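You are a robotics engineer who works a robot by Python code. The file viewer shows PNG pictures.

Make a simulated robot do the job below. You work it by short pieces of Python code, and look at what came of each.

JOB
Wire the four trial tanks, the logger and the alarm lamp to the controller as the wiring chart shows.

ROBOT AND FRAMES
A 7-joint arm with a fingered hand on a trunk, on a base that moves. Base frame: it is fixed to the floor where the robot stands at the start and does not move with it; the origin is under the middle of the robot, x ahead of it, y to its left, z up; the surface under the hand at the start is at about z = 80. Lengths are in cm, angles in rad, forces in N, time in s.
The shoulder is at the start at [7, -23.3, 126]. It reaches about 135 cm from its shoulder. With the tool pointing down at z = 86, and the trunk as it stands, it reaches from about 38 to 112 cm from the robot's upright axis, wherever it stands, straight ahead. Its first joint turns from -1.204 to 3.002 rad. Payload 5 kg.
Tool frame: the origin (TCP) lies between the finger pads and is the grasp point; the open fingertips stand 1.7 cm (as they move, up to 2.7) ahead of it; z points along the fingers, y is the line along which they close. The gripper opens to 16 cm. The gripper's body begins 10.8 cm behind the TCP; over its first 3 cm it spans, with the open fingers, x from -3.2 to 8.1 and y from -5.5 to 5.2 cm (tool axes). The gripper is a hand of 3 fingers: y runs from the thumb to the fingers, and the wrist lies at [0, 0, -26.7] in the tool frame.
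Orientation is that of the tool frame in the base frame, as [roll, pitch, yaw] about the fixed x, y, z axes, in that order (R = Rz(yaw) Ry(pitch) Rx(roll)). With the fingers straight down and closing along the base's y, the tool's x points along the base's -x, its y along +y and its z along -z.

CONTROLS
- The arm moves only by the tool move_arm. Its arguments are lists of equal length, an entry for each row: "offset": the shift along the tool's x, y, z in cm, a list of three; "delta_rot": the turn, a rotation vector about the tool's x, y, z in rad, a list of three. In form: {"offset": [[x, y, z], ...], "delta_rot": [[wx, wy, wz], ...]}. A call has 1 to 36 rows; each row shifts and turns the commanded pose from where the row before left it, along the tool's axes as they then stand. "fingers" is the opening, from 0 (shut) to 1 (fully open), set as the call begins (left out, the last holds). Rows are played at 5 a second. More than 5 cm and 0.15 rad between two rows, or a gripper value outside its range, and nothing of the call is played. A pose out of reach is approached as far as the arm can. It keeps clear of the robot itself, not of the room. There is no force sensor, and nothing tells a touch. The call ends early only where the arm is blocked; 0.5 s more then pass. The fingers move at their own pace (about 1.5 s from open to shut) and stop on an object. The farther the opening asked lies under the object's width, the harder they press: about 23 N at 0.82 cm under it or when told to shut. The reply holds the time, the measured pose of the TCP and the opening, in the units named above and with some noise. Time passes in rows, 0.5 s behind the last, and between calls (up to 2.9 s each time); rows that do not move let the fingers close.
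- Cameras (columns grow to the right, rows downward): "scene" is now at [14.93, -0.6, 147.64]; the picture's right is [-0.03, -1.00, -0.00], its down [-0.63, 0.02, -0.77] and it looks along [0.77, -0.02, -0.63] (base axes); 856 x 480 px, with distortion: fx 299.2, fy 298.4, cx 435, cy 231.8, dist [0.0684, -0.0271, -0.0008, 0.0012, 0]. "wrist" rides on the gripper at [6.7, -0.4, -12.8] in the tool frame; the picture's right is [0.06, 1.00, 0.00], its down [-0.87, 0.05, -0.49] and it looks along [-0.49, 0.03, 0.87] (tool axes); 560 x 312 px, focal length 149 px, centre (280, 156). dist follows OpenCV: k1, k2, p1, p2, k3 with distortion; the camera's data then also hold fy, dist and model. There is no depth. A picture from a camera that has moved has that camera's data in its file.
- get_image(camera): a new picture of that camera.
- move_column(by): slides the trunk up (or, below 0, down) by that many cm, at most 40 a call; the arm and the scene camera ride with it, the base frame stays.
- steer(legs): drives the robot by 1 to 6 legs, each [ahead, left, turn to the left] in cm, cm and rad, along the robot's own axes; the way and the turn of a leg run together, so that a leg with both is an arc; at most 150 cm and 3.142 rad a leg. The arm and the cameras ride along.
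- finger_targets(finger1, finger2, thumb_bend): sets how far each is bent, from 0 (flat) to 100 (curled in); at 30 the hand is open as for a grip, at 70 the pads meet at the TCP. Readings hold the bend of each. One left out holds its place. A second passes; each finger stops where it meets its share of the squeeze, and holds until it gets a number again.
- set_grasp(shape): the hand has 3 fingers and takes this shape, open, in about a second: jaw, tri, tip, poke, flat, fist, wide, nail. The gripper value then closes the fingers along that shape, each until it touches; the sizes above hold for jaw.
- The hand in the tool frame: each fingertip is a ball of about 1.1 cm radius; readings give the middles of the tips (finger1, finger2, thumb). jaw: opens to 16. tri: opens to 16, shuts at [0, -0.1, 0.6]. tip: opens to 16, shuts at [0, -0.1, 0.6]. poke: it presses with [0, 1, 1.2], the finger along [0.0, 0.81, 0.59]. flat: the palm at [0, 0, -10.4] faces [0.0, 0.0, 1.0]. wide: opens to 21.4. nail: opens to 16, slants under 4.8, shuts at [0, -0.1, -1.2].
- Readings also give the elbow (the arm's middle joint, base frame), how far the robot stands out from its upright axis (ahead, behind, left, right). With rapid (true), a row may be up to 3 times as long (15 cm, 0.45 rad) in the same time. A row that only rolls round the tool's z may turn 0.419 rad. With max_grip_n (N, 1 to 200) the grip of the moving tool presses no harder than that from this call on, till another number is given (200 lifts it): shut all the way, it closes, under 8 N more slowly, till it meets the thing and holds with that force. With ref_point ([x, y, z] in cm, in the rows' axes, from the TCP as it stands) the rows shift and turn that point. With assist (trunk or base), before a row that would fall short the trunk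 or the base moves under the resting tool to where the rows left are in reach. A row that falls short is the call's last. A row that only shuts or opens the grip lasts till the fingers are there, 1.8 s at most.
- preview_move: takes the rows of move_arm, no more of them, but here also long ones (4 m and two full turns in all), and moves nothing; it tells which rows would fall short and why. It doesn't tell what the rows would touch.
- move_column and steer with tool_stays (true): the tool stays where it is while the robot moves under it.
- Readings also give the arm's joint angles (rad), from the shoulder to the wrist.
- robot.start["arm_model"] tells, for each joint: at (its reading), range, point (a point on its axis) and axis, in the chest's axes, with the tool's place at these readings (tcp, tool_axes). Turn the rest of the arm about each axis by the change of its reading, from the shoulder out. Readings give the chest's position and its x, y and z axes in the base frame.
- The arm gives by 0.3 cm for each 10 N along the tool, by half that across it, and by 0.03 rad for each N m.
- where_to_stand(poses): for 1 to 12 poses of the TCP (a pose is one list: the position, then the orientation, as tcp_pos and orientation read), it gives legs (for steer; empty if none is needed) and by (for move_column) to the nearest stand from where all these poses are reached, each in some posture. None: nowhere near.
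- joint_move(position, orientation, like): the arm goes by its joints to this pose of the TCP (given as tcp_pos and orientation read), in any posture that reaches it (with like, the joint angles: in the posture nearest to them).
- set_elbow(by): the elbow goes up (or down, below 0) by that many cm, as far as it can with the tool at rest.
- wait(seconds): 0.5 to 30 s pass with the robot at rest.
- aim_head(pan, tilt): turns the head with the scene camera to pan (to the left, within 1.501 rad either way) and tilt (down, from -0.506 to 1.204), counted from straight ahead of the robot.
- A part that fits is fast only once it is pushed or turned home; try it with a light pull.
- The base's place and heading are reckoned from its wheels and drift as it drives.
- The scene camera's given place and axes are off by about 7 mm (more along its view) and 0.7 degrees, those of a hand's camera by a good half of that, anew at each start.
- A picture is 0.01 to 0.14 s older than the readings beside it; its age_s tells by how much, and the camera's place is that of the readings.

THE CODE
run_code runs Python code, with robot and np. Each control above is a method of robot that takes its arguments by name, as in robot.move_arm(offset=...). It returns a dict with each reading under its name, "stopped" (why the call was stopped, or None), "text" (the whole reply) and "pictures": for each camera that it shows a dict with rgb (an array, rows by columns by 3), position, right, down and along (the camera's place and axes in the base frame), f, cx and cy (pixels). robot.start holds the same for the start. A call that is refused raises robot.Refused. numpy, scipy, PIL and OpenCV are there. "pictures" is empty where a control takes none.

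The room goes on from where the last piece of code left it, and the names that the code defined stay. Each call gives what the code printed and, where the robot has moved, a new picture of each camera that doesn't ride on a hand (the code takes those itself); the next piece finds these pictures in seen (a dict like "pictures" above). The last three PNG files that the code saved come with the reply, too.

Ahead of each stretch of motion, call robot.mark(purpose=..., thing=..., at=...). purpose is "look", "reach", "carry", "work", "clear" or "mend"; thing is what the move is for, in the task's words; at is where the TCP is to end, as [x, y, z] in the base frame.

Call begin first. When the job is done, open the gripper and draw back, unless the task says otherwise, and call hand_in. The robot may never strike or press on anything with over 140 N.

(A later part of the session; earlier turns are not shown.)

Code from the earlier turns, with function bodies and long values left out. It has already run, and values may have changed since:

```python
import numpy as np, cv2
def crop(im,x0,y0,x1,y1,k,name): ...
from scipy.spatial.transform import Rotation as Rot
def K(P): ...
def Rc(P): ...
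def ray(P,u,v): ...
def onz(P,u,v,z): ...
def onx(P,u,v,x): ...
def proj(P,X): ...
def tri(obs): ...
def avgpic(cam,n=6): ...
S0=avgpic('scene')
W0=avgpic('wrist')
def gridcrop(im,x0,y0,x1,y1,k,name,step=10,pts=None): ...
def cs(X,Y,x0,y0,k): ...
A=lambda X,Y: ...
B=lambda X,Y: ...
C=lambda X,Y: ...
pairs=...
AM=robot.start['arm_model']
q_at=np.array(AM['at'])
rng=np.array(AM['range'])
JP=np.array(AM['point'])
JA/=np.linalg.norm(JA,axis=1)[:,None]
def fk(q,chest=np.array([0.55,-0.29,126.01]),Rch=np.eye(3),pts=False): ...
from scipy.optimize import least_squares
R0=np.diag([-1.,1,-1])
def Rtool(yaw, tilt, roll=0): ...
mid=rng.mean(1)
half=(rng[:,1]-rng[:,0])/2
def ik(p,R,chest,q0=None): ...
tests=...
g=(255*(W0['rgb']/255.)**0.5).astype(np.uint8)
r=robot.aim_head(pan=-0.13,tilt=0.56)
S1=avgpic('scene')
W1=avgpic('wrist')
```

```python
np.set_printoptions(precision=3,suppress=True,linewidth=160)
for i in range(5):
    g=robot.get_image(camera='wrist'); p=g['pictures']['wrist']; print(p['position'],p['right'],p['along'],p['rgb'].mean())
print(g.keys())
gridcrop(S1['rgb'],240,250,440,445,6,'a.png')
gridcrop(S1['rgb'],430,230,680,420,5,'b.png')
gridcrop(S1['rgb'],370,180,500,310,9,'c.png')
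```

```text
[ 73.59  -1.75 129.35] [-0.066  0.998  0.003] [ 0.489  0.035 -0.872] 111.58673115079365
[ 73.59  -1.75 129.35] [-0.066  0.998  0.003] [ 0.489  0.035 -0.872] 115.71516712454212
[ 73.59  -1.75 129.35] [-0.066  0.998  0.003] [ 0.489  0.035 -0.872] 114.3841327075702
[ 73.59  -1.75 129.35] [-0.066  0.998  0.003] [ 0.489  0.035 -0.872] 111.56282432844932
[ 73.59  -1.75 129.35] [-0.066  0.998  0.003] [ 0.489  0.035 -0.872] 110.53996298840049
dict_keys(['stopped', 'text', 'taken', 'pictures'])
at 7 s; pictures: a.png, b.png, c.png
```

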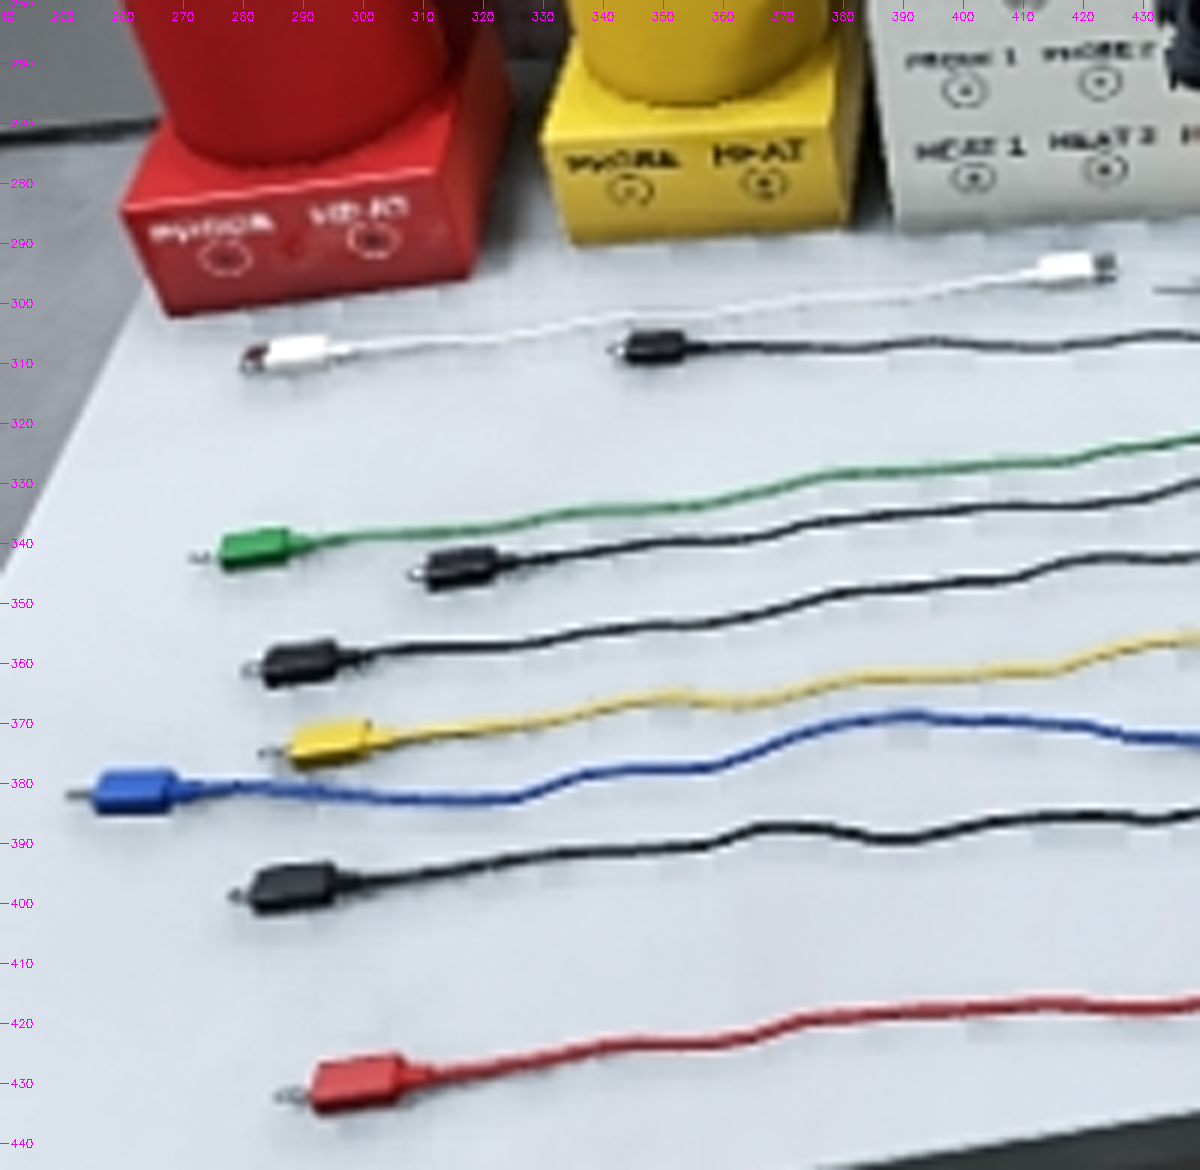

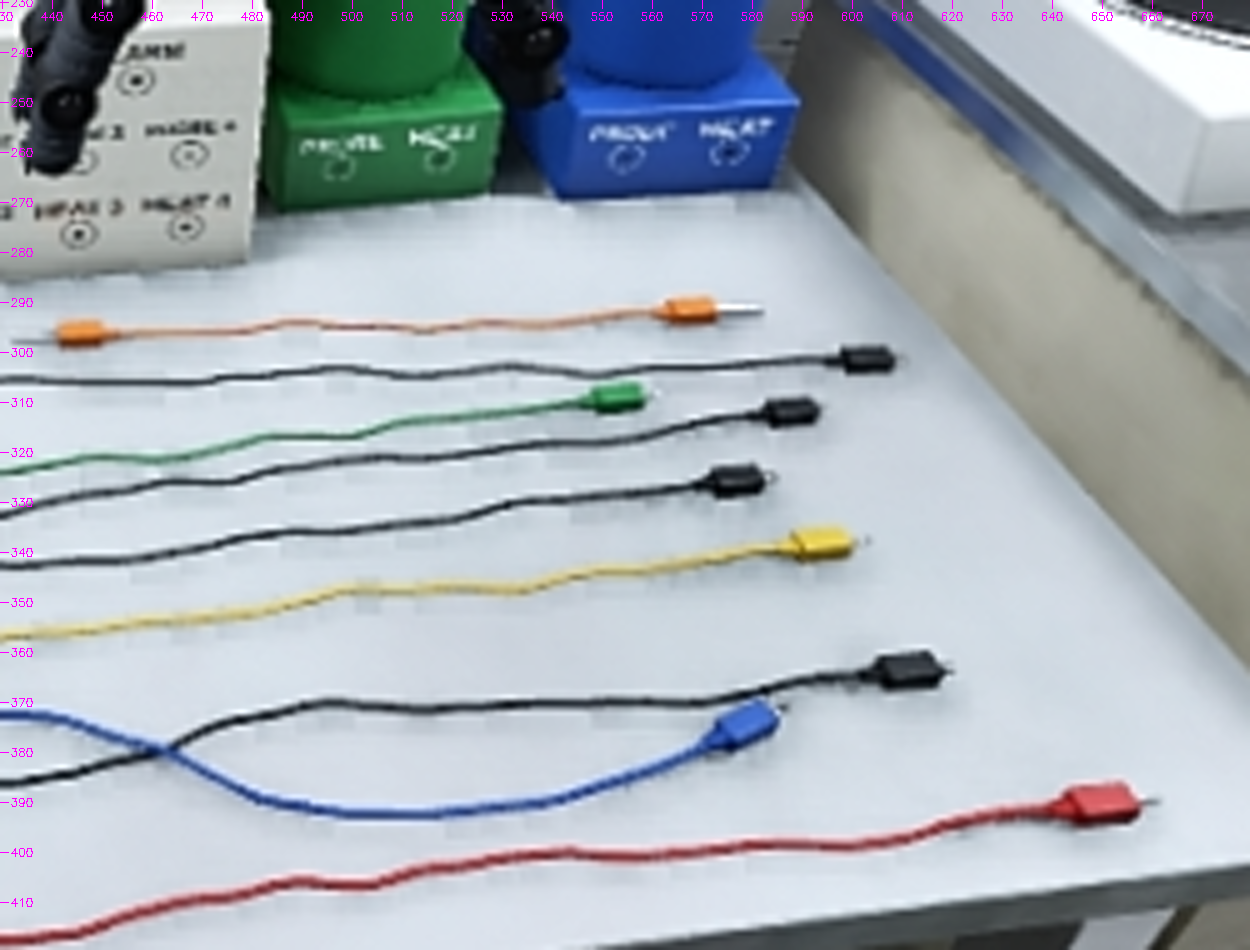

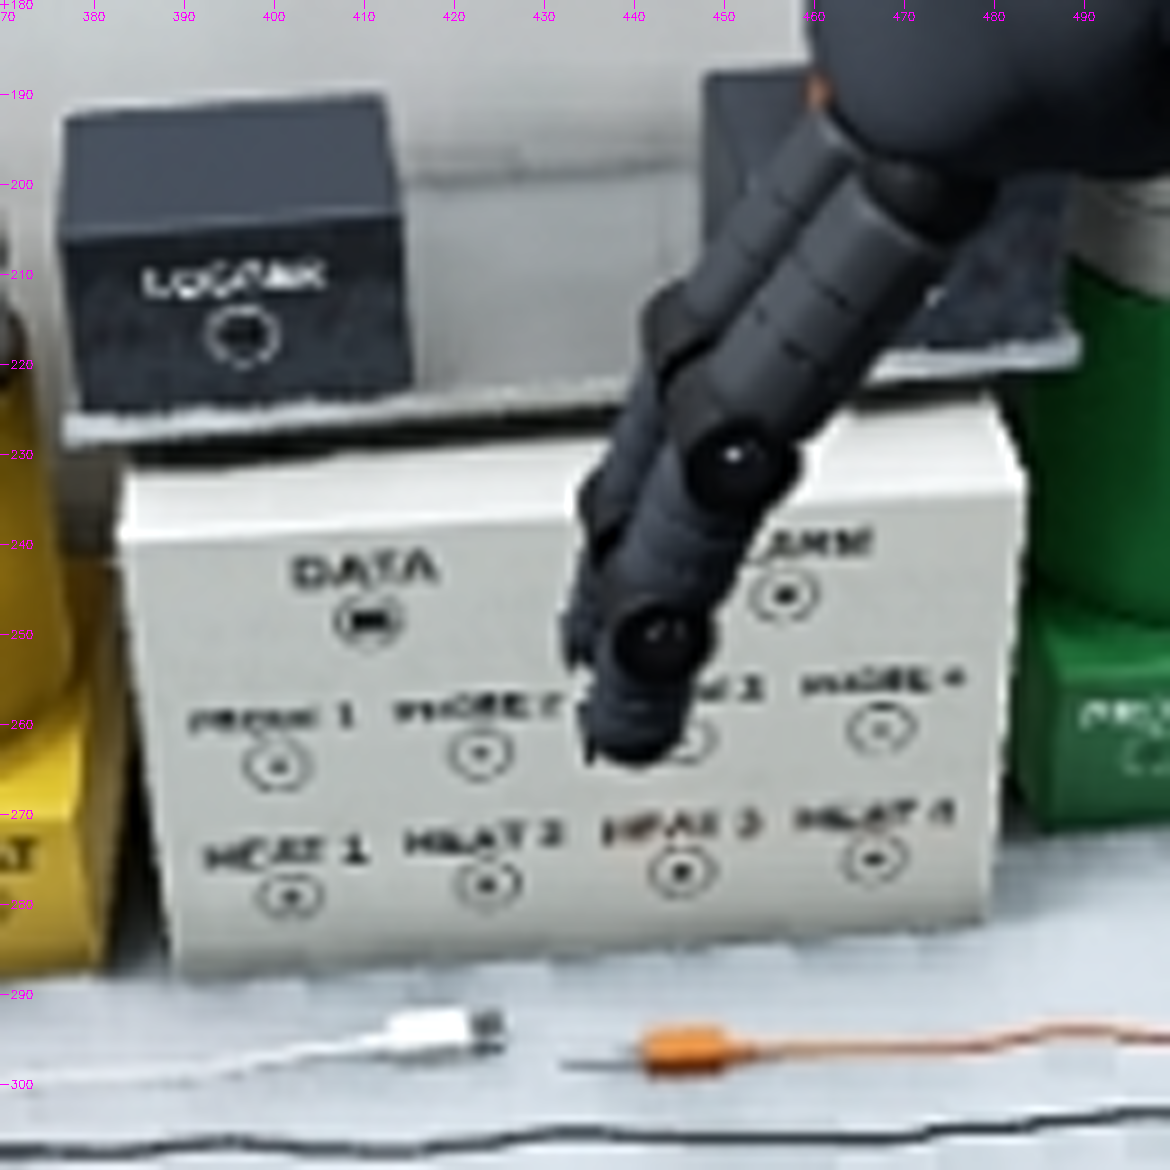

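```python
A1=lambda X,Y: cs(X,Y,240,250,6); B1=lambda X,Y: cs(X,Y,430,230,5); C1=lambda X,Y: cs(X,Y,370,180,9)
def Rof(r): return Rot.from_euler('xyz',r['orientation']).as_matrix()
VIEWS={'S0':S0,'S1':S1,'W0':W0}
OBS=[]
for n,(a,b) in pairs.items(): OBS+= [('S0',n,*a),('W0',n,*b)]
for n,a in dict(RP=A(186,593),RH=A(322,585),YP=A(567,562),BP=B(724,524),BH=B(855,521),whL=A(256,681),orR=B(756,693),blk4L=A(580,701),blk3L=A(381,854)).items(): OBS.append(('S0',n,*a))
for n,a in dict(DATA=C1(368,620),ALARM=C1(784,595),P1=C1(277,766),P2=C1(481,753),P4=C1(881,728),H1=C1(290,896),H2=C1(488,884),H3=C1(682,872),H4=C1(875,860),LOG=C1(243,336),
 cTL=C1(118,543),cTR=C1(1029,491),cBL=C1(172,975),cBR=C1(985,918),RP=A1(226,258),RH=A1(373,240),YP=A1(629,190),YH=A1(764,184),GP=B1(338,166),GH=B1(440,160),BP=B1(626,158),BH=B1(731,152),
 redL=A1(358,1084),blk1L=A1(292,888),bluL=A1(134,792),yelL=A1(329,744),blk2L=A1(300,663),blk3L=A1(462,568),grnL=A1(254,549),whL=A1(296,352),blk4L=A1(654,347),whR=C1(428,1029),orL=C1(684,1051),
 orR=B1(692,310),blk4R=B1(868,359),grnR=B1(620,397),blk3R=B1(792,411),blk2R=B1(737,481),yelR=B1(822,543),blk1R=B1(909,669),bluR=B1(747,724),redR=B1(1102,803)).items(): OBS.append(('S1',n,*a))
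CAL=dict(w=np.zeros(6),s=np.zeros(6),d=np.zeros(3))
def fix(P,cal=None,old=False):
    cal=cal or CAL
    c=cal['s'] if 'dist' in P else cal['w']
    R=Rc(P); o=np.array(P['position'])+R@c[:3]; R=R@Rot.from_rotvec(c[3:]).as_matrix()
    if old:
        Rz=Rot.from_rotvec([0,0,cal['d'][2]]).as_matrix(); o=Rz@o+np.r_[cal['d'][:2],0]; R=Rz@R
    Q=dict(P); Q.update(position=o,right=R[:,0],down=R[:,1],along=R[:,2]); return Q
plugs=[n for n in set(o[1] for o in OBS) if n[-1] in 'LR' and n[0].islower() and n[0]!='c']
ctl=['DATA','ALARM','P1','P2','P3','P4','H1','H2','H3','H4','cTL','cTR','cBL','cBR']
names=sorted(set(o[1] for o in OBS))
PT={n:tri([(VIEWS[v],u,w_) for v,m,u,w_ in OBS if m==n])[0] for n in names}
def unpack(x): return dict(w=x[:6],s=x[6:12],d=x[12:15]),x[15:18],{n:x[18+3*i:21+3*i] for i,n in enumerate(names)}
def res(x):
    cal,g,pt=unpack(x); V={k:fix(P,cal,k in('S0','W0')) for k,P in VIEWS.items()}
    out=[]
    for k in V:
        ob=[o for o in OBS if o[0]==k]; out+=list(((proj(V[k],[pt[o[1]] for o in ob])-np.array([o[2:] for o in ob]))/0.3).ravel())
    out+=list(cal['w'][:3]/.25)+list(cal['w'][3:]/.005)+list(cal['s'][:3]/.5)+list(cal['s'][3:]/.008)+list(cal['d'][:2]/1)+[cal['d'][2]/.02]
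    out+=[(pt[n][2]-g[0]-.6)/.1 for n in plugs]+[(pt[n][2]-g[0])/.15 for n in('cBL','cBR')]+[(pt[n][0]-g[1]-g[2]*pt[n][1])/.05 for n in ctl]
    return np.array(out)
x0=np.r_[np.zeros(15),80,111,0,np.concatenate([PT[n] for n in names])]
sol=least_squares(res,x0,loss='soft_l1'); CAL,g,PT=unpack(sol.x)
print(CAL,g,np.sqrt(np.mean(sol.fun**2)))
sd=np.sqrt(np.diag(np.linalg.inv(sol.jac.T@sol.jac))); print(sd[:18])
for n in names: print(n,PT[n].round(2))
```

```text
{'w': array([ 0.084, -0.043,  0.069, -0.002, -0.006, -0.001]), 's': array([ 0.404, -0.062, -1.02 , -0.017, -0.005,  0.011]), 'd': array([-0.155,  0.138, -0.002])} [ 79.207 109.999   0.041] 0.5515968301235064
[0.258 0.243 0.255 0.004 0.003 0.004 0.422 0.252 0.738 0.003 0.004 0.003 0.339 0.244 0.001 0.662 0.375 0.011]
ALARM [109.9   -2.37  95.05]
BH [111.41 -44.23  83.45]
BP [112.34 -37.39  82.95]
DATA [110.48  11.86  95.13]
GH [113.99 -24.85  83.03]
GP [114.18 -17.72  83.  ]
H1 [110.63  15.41  82.9 ]
H2 [110.34   8.25  82.86]
H3 [110.04   1.15  82.8 ]
H4 [109.76  -5.96  82.81]
LAMP [114.53  -7.17 104.35]
LOG [113.87  15.2  104.7 ]
P1 [110.63  15.41  89.04]
P2 [110.34   8.28  89.02]
P3 [110.05   1.12  89.  ]
P4 [109.75  -5.94  88.95]
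RH [110.56  46.47  82.96]
RP [110.95  53.93  82.42]
YH [111.43  26.54  83.26]
YP [113.07  33.98  82.4 ]
blk1L [78.3  42.47 79.75]
blk1R [ 76.26 -34.88  79.79]
blk2L [88.02 44.8  79.81]
blk2R [ 87.98 -32.64  79.81]
blk3L [91.83 39.03 79.81]
blk3R [ 92.37 -38.4   79.8 ]
blk4L [103.81  32.01  79.79]
blk4R [ 95.65 -45.11  79.81]
bluL [83.22 49.76 79.78]
bluR [ 74.5  -25.58  79.8 ]
cBL [110.82  20.07  79.47]
cBR [109.59 -10.35  79.39]
cTL [110.81  19.8   99.03]
cTR [109.56 -10.6   98.76]
grnL [94.3  48.49 79.8 ]
grnR [ 94.67 -29.05  79.79]
orL [104.08   1.94  79.78]
orR [100.88 -36.77  79.83]
redL [70.9  38.28 79.83]
redR [ 69.15 -39.29  79.75]
whL [106.29  49.86  79.8 ]
whR [106.31  10.88  79.84]
yelL [84.04 42.65 79.84]
yelR [ 83.64 -34.93  79.82]
at 7 s; pictures: none, as the robot has not moved
```

```python
from scipy.interpolate import CubicSpline, PchipInterpolator
from scipy.spatial.transform import Slerp
ST={'r':r}
def cur(): r=ST['r']; return np.array(r['tcp_pos'],float),Rof(r)
def rows_from(poses,p0=None,R0_=None):
    if p0 is None: p0,R0_=cur()
    off=[];rot=[];p,R=p0,R0_
    for pn,Rn in poses:
        off.append((R.T@(pn-p)).tolist()); rot.append(Rot.from_matrix(R.T@Rn).as_rotvec().tolist()); p,R=pn,Rn
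    return off,rot
def path(wps,v=4.0,w=0.13,ease=True,p0=None,R0_=None):
    if p0 is None: p0,R0_=cur()
    Ps=[p0]+[np.array(a[0],float) for a in wps]; Rs=[R0_]+[a[1] for a in wps]
    T=[0]
    for i in range(1,len(Ps)):
        vi=wps[i-1][2] if len(wps[i-1])>2 else v
        T.append(T[-1]+max(np.linalg.norm(Ps[i]-Ps[i-1])/vi,Rot.from_matrix(Rs[i-1].T@Rs[i]).magnitude()/w,0.3))
    T=np.array(T); fp=PchipInterpolator(T,np.array(Ps)); sl=Slerp(T,Rot.from_matrix(np.array(Rs)))
    n=max(1,int(np.ceil(T[-1]+(1 if ease and T[-1]>2.5 else 0))))
    while True:
        sp=np.ones(n)
        if ease and n>=4: sp[0]=sp[-1]=0.5
        t=np.minimum(np.cumsum(sp)/sp.sum()*T[-1],T[-1])
        poses=[(fp(a),sl(a).as_matrix()) for a in t]
        off,rot=rows_from(poses,p0,R0_)
        if max(np.linalg.norm(off,axis=1))<4.9 and max(np.linalg.norm(rot,axis=1))<0.147: return off,rot
        n+=1
def brief(r):
    R=Rof(r); d=-R[:,0]
    print('t',r['clock'],'tcp',r['tcp_pos'],'yaw %.1f tilt %.1f roll %.1f'%(np.degrees(np.arctan2(-R[0,1],R[1,1])),np.degrees(np.arcsin(d[2])),np.degrees(np.arcsin(R[2,1]))),'w',r['grip_width'],'bend',r['bend'],'tips',r['fingertips'],'q',np.round(r['joint angles'],2),'STOP' if r['stopped'] else '',r['stopped'] or '')
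def play(off,rot,**kw):
    for i in range(0,len(off),36):
        r=robot.move_arm(offset=off[i:i+36],delta_rot=rot[i:i+36],**kw); ST['r']=r
        if r['stopped']: print(r['text']); break
    brief(r); return r
def go(wps,v=4.0,w=0.13,check=False,**kw):
    off,rot=path(wps,v,w)
    if check:
        pv=robot.preview_move(offset=off[:36],delta_rot=rot[:36]); print(len(off),pv['text'])
    return play(off,rot,**kw)
def snap(name,cam='wrist',n=5):
    P=avgpic(cam,n); P['r']=ST['r']; VIEWS[name]=P; return P
robot.mark(purpose='reach',thing='orange lead',at=[100.9,-36.8,81])
r=robot.set_grasp(shape='nail'); ST['r']=r; brief(r)
r=go([((93,-16,98),Rtool(-15,10))],fingers=0.2,check=True)
print(r['text'])
W2=snap('W2'); S2=snap('S2','scene')
crop(W2['rgb'],0,0,560,312,2.5,'a.png')
u,v=proj(fix(S2),cur()[0])[0].astype(int)
gridcrop(S2['rgb'],u-50,v-75,u+50,v+25,10,'b.png')
```

```text
t 7.9 tcp [80.42, -1.32, 116.51] yaw 0.2 tilt -0.0 roll 0.1 w 16.01 bend [30.0, 30.0, 30.0] tips [[1.57, 8.99, 0.69], [-1.51, 8.98, 0.66], [-0.02, -9.17, 0.48]] q [ 2.25  0.7  -1.78  2.2  -1.46  0.55  1.47]  
8 every row is in reach
fingertips at the last pose, as now bent (base frame): [[93.7, -6.9, 97.2], [96.6, -7.7, 97.7], [90.4, -24.8, 97.7]]
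t 10.5 tcp [92.76, -15.98, 98.19] yaw -14.8 tilt 10.0 roll -0.1 w 3.26 bend [67.0, 67.0, 52.0] tips [[1.5, 2.59, -1.19], [-1.53, 2.57, -1.22], [-0.03, -3.04, -1.25]] q [ 2.19  0.82 -2.24  2.09 -1.19  0.09  1.44]  
clock: 10.5
tcp_pos: [92.76, -15.98, 98.19]
orientation: [-3.139, 0.174, 2.884]
grip_width: 3.26
shape: nail
bend: [67.0, 67.0, 52.0]
fingertips: [[1.5, 2.59, -1.19], [-1.53, 2.57, -1.22], [-0.03, -3.04, -1.25]]
joint angles: [2.192, 0.824, -2.238, 2.094, -1.19, 0.086, 1.445]
elbow: [63.62, -47.36, 147.7]
joints allow a turn about the tool's z of: [1.571, -4.363]
trunk travel left (down, up): [-65.0, 29.0]
robot x, y, heading: [22.12, 14.81, 0.006]
stands out: [74.5, 28.0, 28.0, 72.7]
chest position: [22.63, 14.31, 125.78]
chest axes: [[1.0, 0.0035, -0.004], [-0.0034, 1.0, 0.0044], [0.004, -0.0044, 1.0]]
head pan, tilt: [-0.129, 0.559]
at 11 s; pictures: scene, a.png, b.png
```

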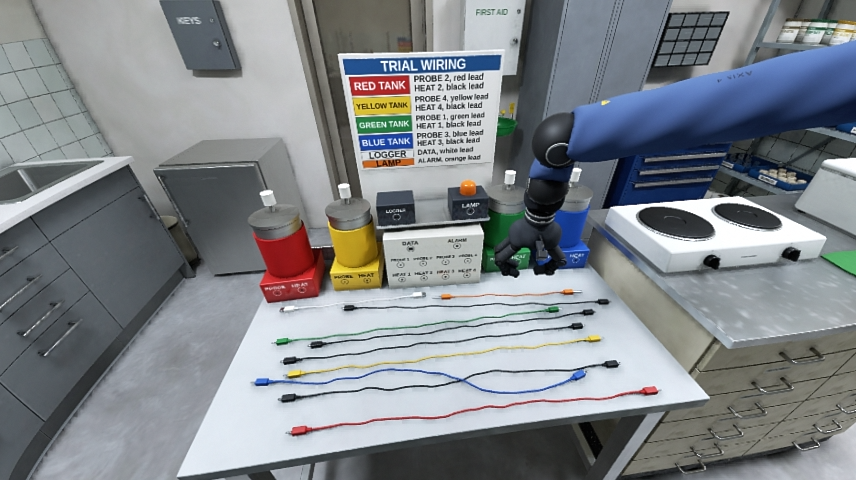

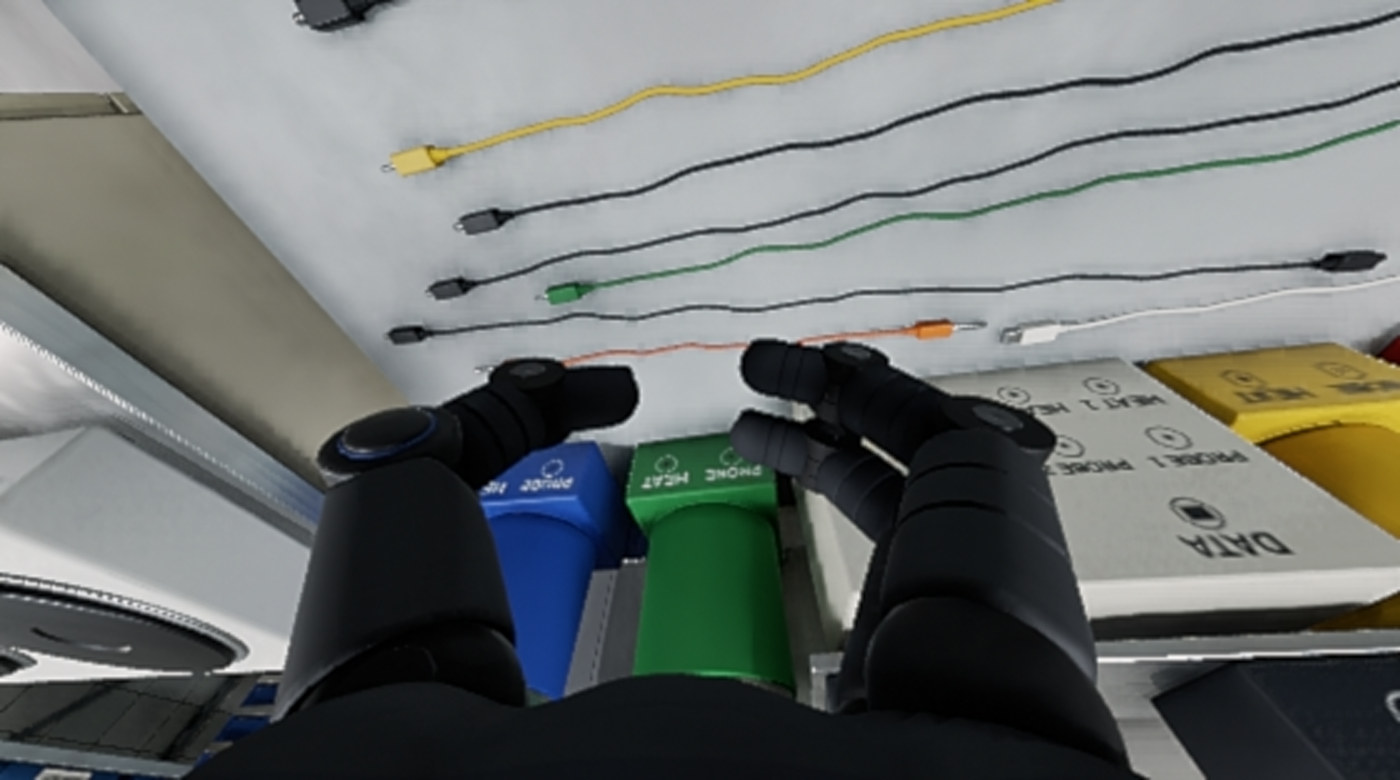

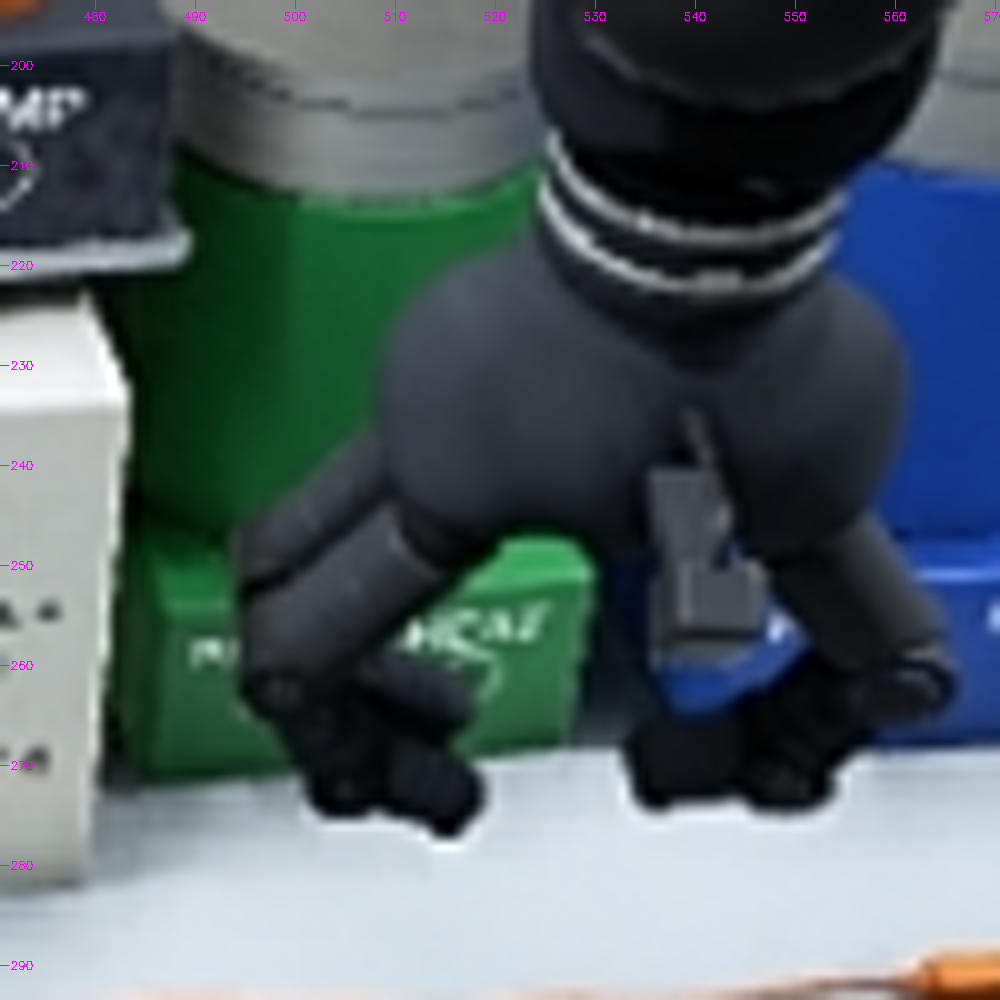

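```python
r=go([((100.9,-36.3,86),Rtool(-90,6))],fingers=0.2,check=True)
W3=snap('W3'); S3=snap('S3','scene')
crop(W3['rgb'],0,0,560,312,2.5,'a.png')
gridcrop(W3['rgb'],200,60,360,200,8,'c.png')
u,v=proj(fix(S3),cur()[0])[0].astype(int)
gridcrop(S3['rgb'],u-50,v-65,u+50,v+35,10,'b.png')
```

```text
12 every row is in reach
fingertips at the last pose, as now bent (base frame): [[103.4, -34.7, 87.0], [103.4, -37.6, 87.3], [97.8, -36.1, 87.3]]
t 13.4 tcp [100.59, -36.21, 85.79] yaw -90.5 tilt 5.9 roll -0.3 w 3.27 bend [67.0, 67.0, 53.0] tips [[1.5, 2.59, -1.19], [-1.53, 2.57, -1.22], [-0.01, -2.77, -1.3]] q [ 1.96  0.89 -2.29  1.63 -1.23  0.14  2.26]
at 13 s; pictures: scene, a.png, c.png, b.png
```

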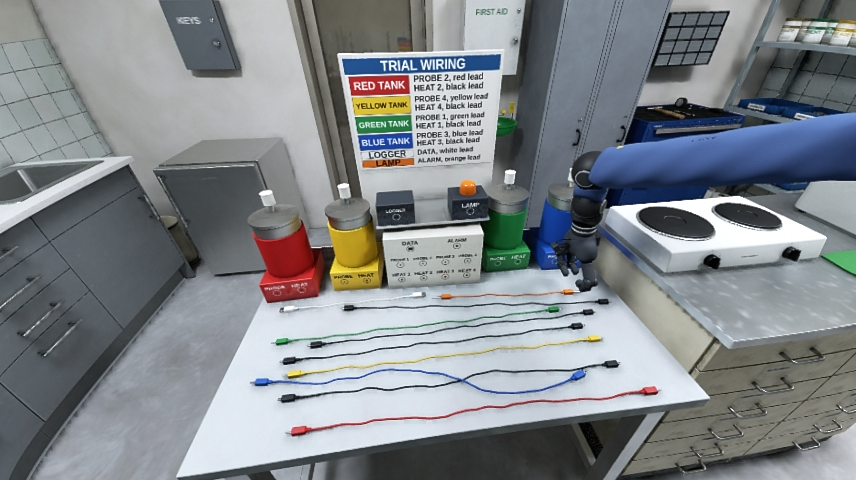

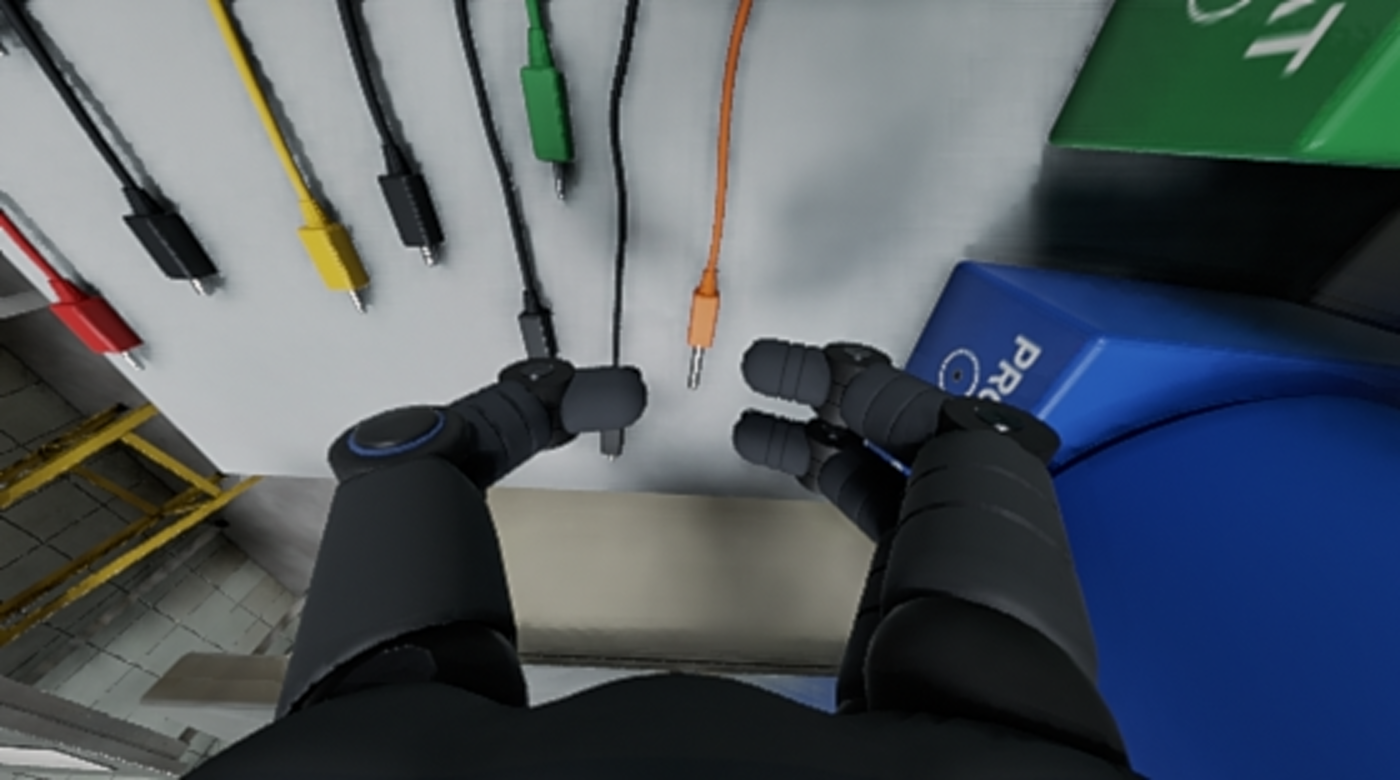

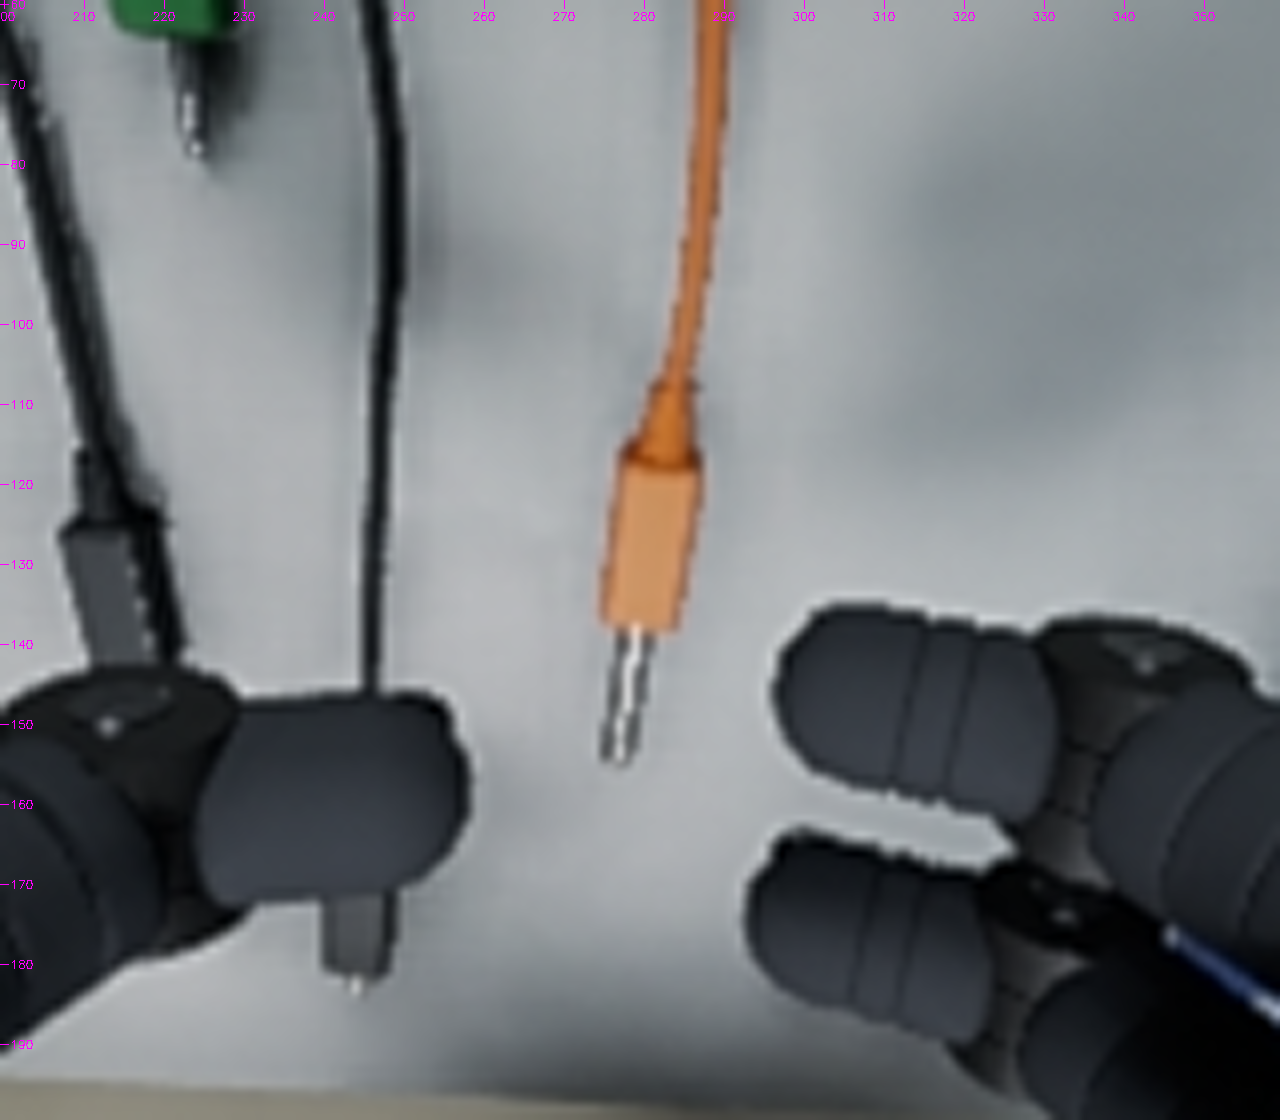

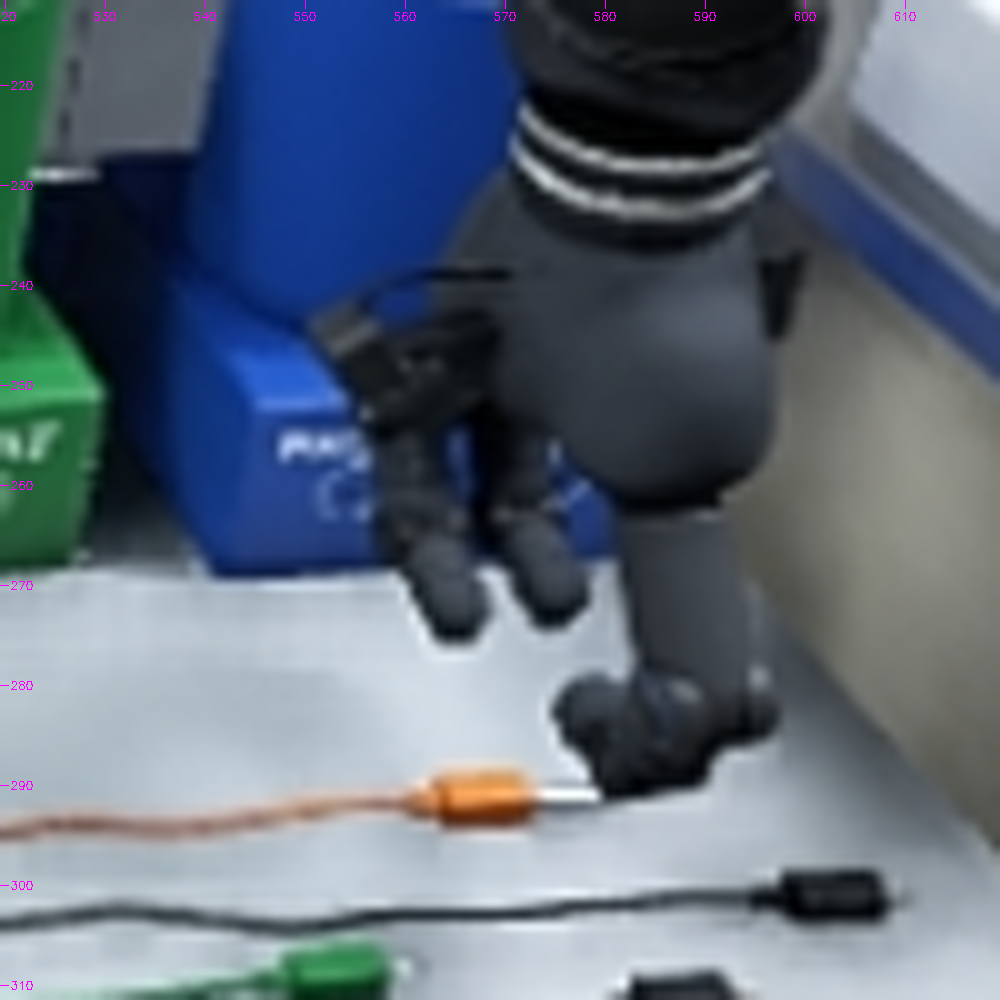

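```python
def gam(im,g=0.6): return (255*(im/255.)**g).astype(np.uint8)
gridcrop(gam(W3['rgb'],.8),10,10,250,160,6,'a.png')
gridcrop(W2['rgb'],140,50,300,210,7,'b.png')
gridcrop(W2['rgb'],350,90,560,240,6,'c.png')
```

```text
at 13 s; pictures: a.png, b.png, c.png
```

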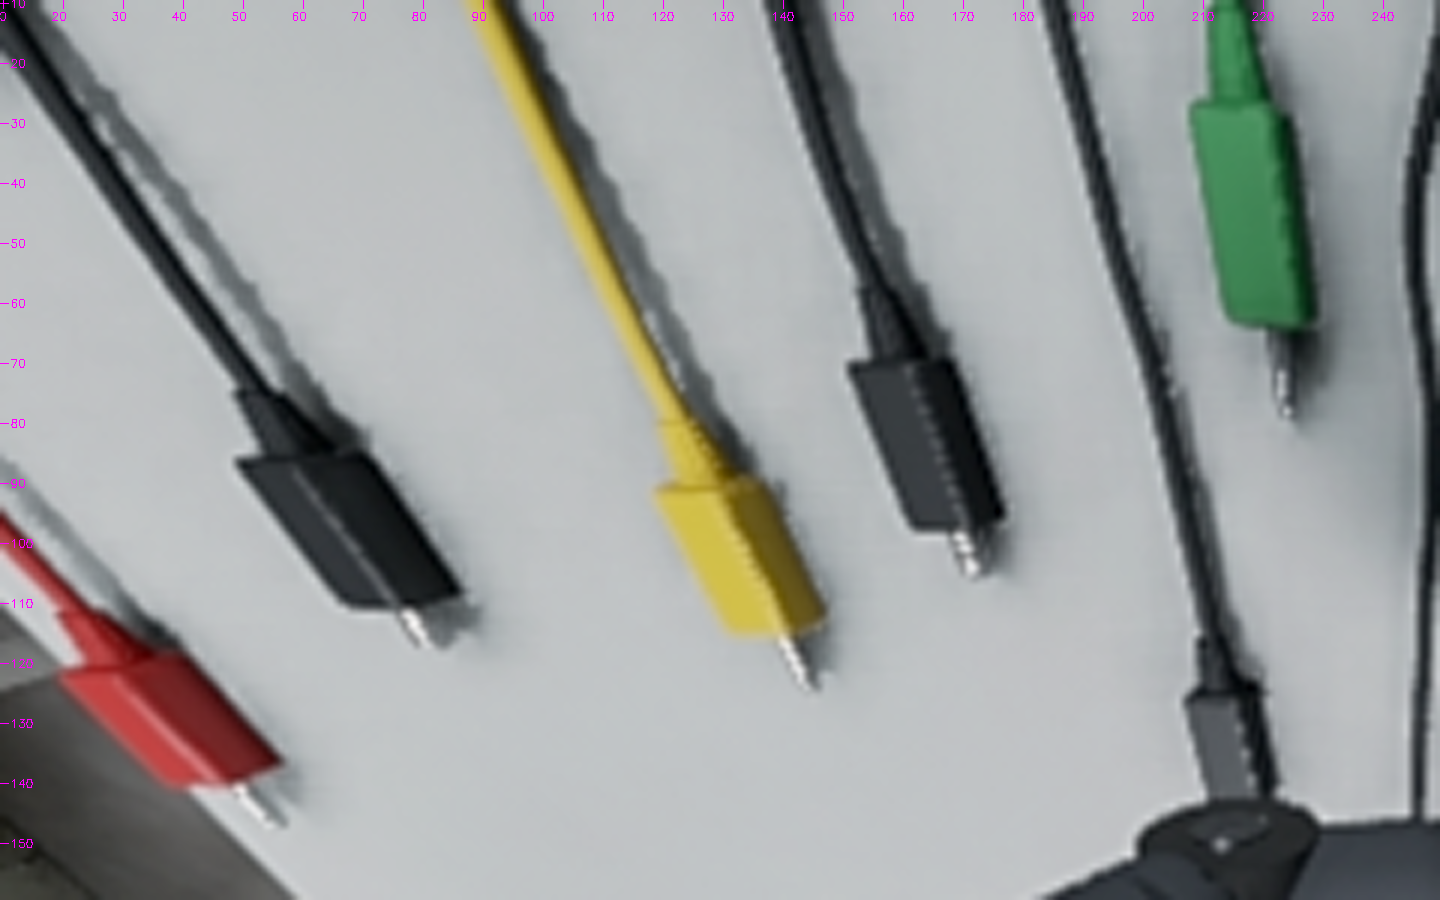

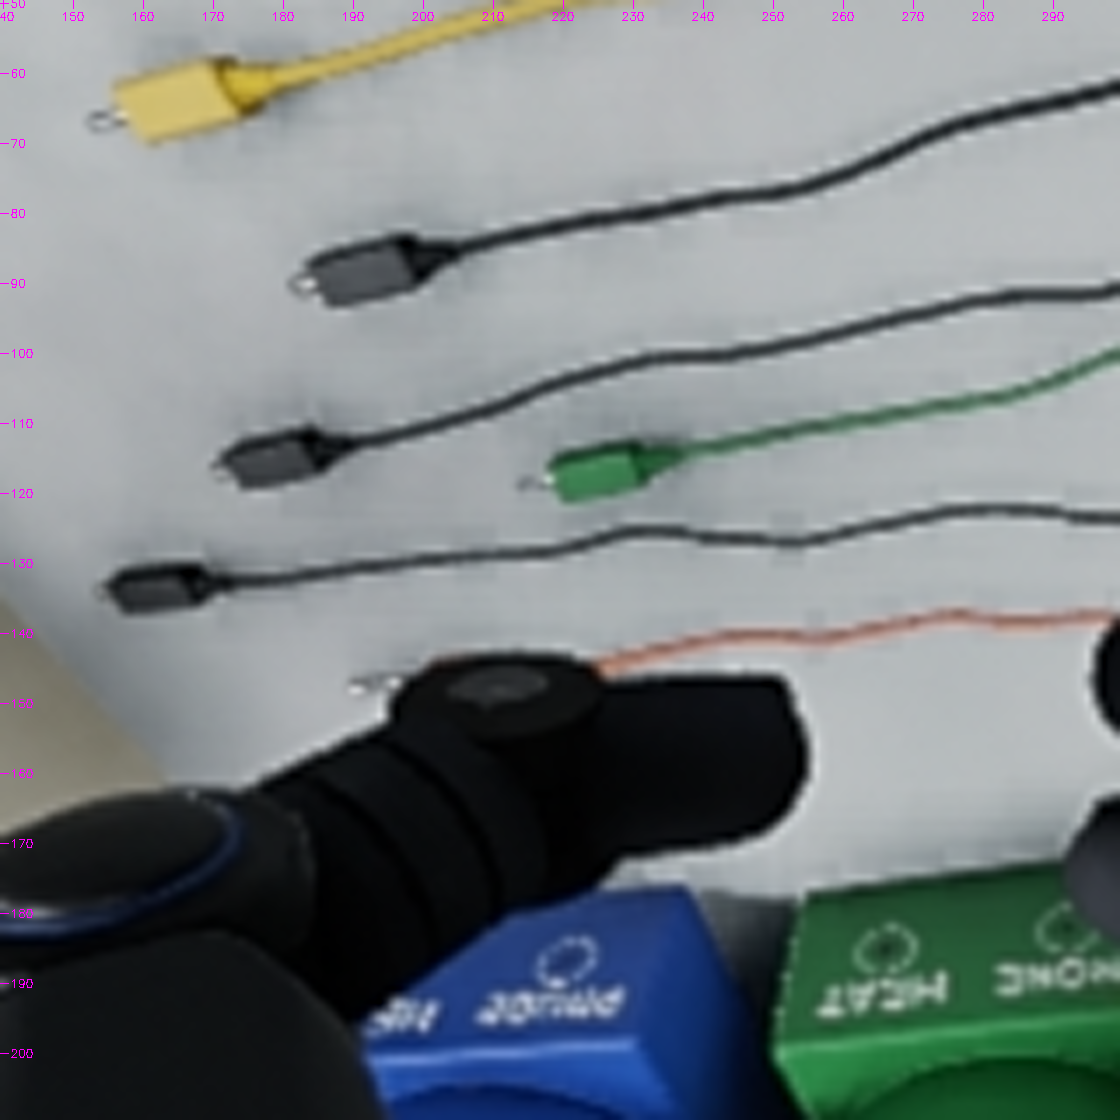

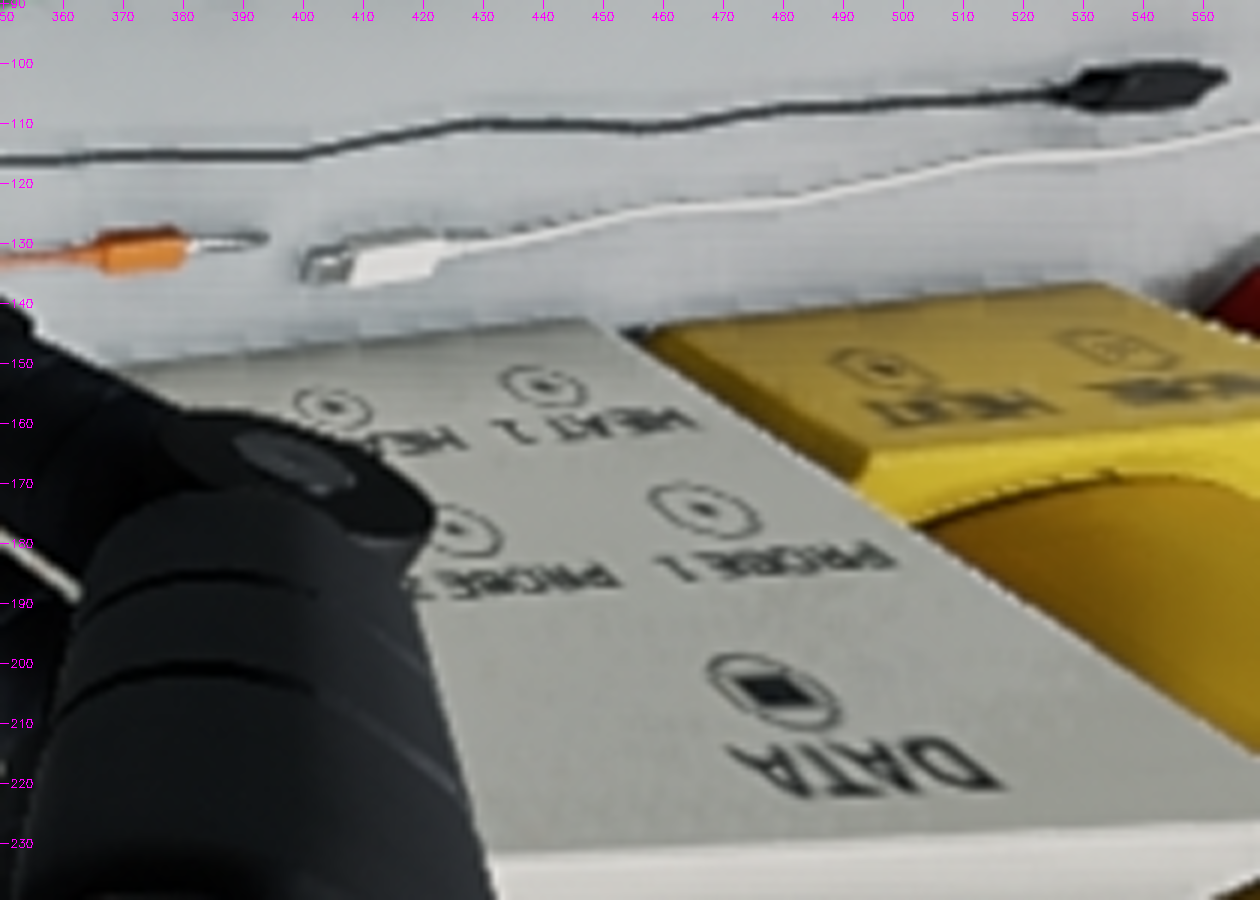

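```python
from scipy.ndimage import map_coordinates
from scipy.optimize import minimize
a3=lambda X,Y: cs(X,Y,10,10,6); c3=lambda X,Y: cs(X,Y,200,60,8); b2=lambda X,Y: cs(X,Y,140,50,7); c2=lambda X,Y: cs(X,Y,350,90,6)
COR=[]
def addc(v,n,f,d):
    for k,p in d.items(): COR.append((v,n,k,*f(*p)))
addc('W3','blk1R',a3,{(-1,-1,1):(234,459),(-1,1,-1):(368,450),(1,-1,1):(343,607),(1,1,1):(396,609),(1,1,-1):(464,595),'t':(424,645)})
addc('W3','yelR',a3,{(-1,-1,1):(654,489),(-1,1,1):(707,491),(-1,1,-1):(761,477),(1,-1,1):(729,633),(1,1,1):(781,636),(1,1,-1):(829,615),'t':(812,687)})
addc('W3','blk2R',a3,{(-1,-1,1):(847,361),(-1,1,1):(905,363),(-1,1,-1):(951,356),(1,-1,1):(912,530),(1,1,1):(966,533),(1,1,-1):(1006,517),'t':(975,576)})
addc('W3','grnR',a3,{(-1,-1,1):(1189,101),(-1,1,1):(1264,101),(1,-1,1):(1227,322),(1,1,1):(1295,330),(1,1,-1):(1317,322),'t':(1289,418)})
addc('W3','redR',a3,{(-1,-1,1):(58,672),(-1,1,-1):(186,652),(1,-1,1):(172,786),(1,1,-1):(285,764),'t':(281,826)})
addc('W3','orR',c3,{(-1,-1,1):(618,464),(-1,1,1):(703,472),(1,-1,1):(599,623),(1,1,1):(678,632),'t':(617,765)})
addc('W2','yelR',b2,{(1,-1,1):(111,83),(1,1,1):(146,145),(-1,-1,1):(208,63),(-1,1,1):(240,122),'t':(88,122)})
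addc('W2','blk2R',b2,{(1,-1,1):(303,258),(1,1,1):(332,309),(-1,1,1):(413,292),(-1,-1,1):(386,242),'t':(290,284)})
addc('W2','grnR',b2,{(1,-1,1):(545,462),(1,1,1):(565,503),(-1,1,1):(641,489),(-1,-1,1):(623,450),'t':(518,485)})
addc('W2','orR',b2,{'t':(349,688)})
for n,p in dict(H1=c2(542,387),H2=c2(332,406),P1=c2(705,510),P2=c2(455,529),DATA=c2(775,691),YH=c2(884,369),YP=c2(1120,348),cBL=c2(590,317),orL=c2(142,250),whR=c2(390,256),blk4L=c2(1148,86),BP=b2(567,960),GH=b2(886,948),GP=b2(1067,928),blk3R=b2(270,458),blk4R=b2(152,588)).items(): OBS.append(('W2',n,*p))
OBS.append(('W3','BP',*cs(957,374,0,0,2.5)))
SOCK=['DATA','ALARM','P1','P2','P3','P4','H1','H2','H3','H4','LOG','LAMP','RP','RH','YP','YH','GP','GH','BP','BH']
def sock_yaw(n):
    if n in ctl: a,b=PT['H1'],PT['H4']
    elif n in('LOG','LAMP'): return NY.get(n,-0.04)
    else: a,b=PT[n[0]+'P'],PT[n[0]+'H']
    d=a-b; return np.arctan2(-d[0],d[1])
NY={}
def ringfit(P,n,uv0=None,r=1.15,search=1.5,show=False):
    Q=fix(P); X=PT[n]; ya=sock_yaw(n); ey=np.array([-np.sin(ya),np.cos(ya),0]); ez=np.array([0,0,1.])
    th=np.linspace(0,2*np.pi,72,endpoint=False); c0=proj(Q,X)[0]
    im=P['rgb'].astype(float); im=im.min(2) if n[0] in 'RGBL' else im[...,:2].mean(2)
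    sg=1 if n[0] in 'RGBL' else -1
    ring=lambda rr: proj(Q,X+rr*(np.cos(th)[:,None]*ey+np.sin(th)[:,None]*ez))-c0
    rr=[ring(r),ring(r-.3),ring(r+.3)]
    def sc(c):
        s=[map_coordinates(im,[(q+c)[:,1],(q+c)[:,0]],order=1,mode='nearest') for q in rr]
        d=np.minimum(sg*(s[0]-s[1]),sg*(s[0]-s[2]))*.5+.25*sg*(2*s[0]-s[1]-s[2]); return -np.mean(np.clip(d,-3,None))
    c=np.array(c0 if uv0 is None else uv0,float)
    g=np.arange(-search,search+.01,.5); best=min(((sc(c+[a,b]),a,b) for a in g for b in g))
    o=minimize(sc,c+best[1:],method='Nelder-Mead',options=dict(xatol=.01,fatol=1e-3,initial_simplex=c+best[1:]+np.array([[0,0],[.4,0],[0,.4]])))
    return o.x,-o.fun
for rr in (0.95,1.0,1.05,1.1,1.15,1.2,1.25):
    print(rr,[np.round(ringfit(VIEWS[v],n,(u,w_),rr)[1],1) for v,n,u,w_ in OBS if v in('W2','W3') and n in SOCK])
```

```text
0.95 [np.float64(12.9), np.float64(11.7), np.float64(15.9), np.float64(23.9), np.float64(11.2), np.float64(4.1), np.float64(4.9), np.float64(18.0), np.float64(10.1), np.float64(7.8), np.float64(40.1)]
1.0 [np.float64(18.5), np.float64(13.5), np.float64(22.7), np.float64(24.6), np.float64(13.5), np.float64(4.3), np.float64(5.2), np.float64(23.0), np.float64(12.8), np.float64(9.2), np.float64(47.0)]
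1.05 [np.float64(23.9), np.float64(19.1), np.float64(30.7), np.float64(25.3), np.float64(19.7), np.float64(5.5), np.float64(5.7), np.float64(23.9), np.float64(16.5), np.float64(10.5), np.float64(54.3)]
1.1 [np.float64(24.6), np.float64(21.3), np.float64(31.5), np.float64(24.5), np.float64(25.5), np.float64(5.9), np.float64(6.4), np.float64(20.7), np.float64(17.4), np.float64(10.9), np.float64(60.6)]
1.15 [np.float64(19.7), np.float64(17.6), np.float64(25.2), np.float64(21.8), np.float64(22.8), np.float64(5.6), np.float64(7.0), np.float64(15.0), np.float64(15.1), np.float64(9.3), np.float64(56.1)]
1.2 [np.float64(12.1), np.float64(10.7), np.float64(14.9), np.float64(18.2), np.float64(13.3), np.float64(5.1), np.float64(6.1), np.float64(11.7), np.float64(10.2), np.float64(7.0), np.float64(44.6)]
1.25 [np.float64(9.8), np.float64(9.0), np.float64(12.4), np.float64(15.7), np.float64(10.0), np.float64(4.4), np.float64(4.7), np.float64(9.5), np.float64(8.0), np.float64(5.3), np.float64(38.2)]
at 13 s; pictures: none, as the robot has not moved
```

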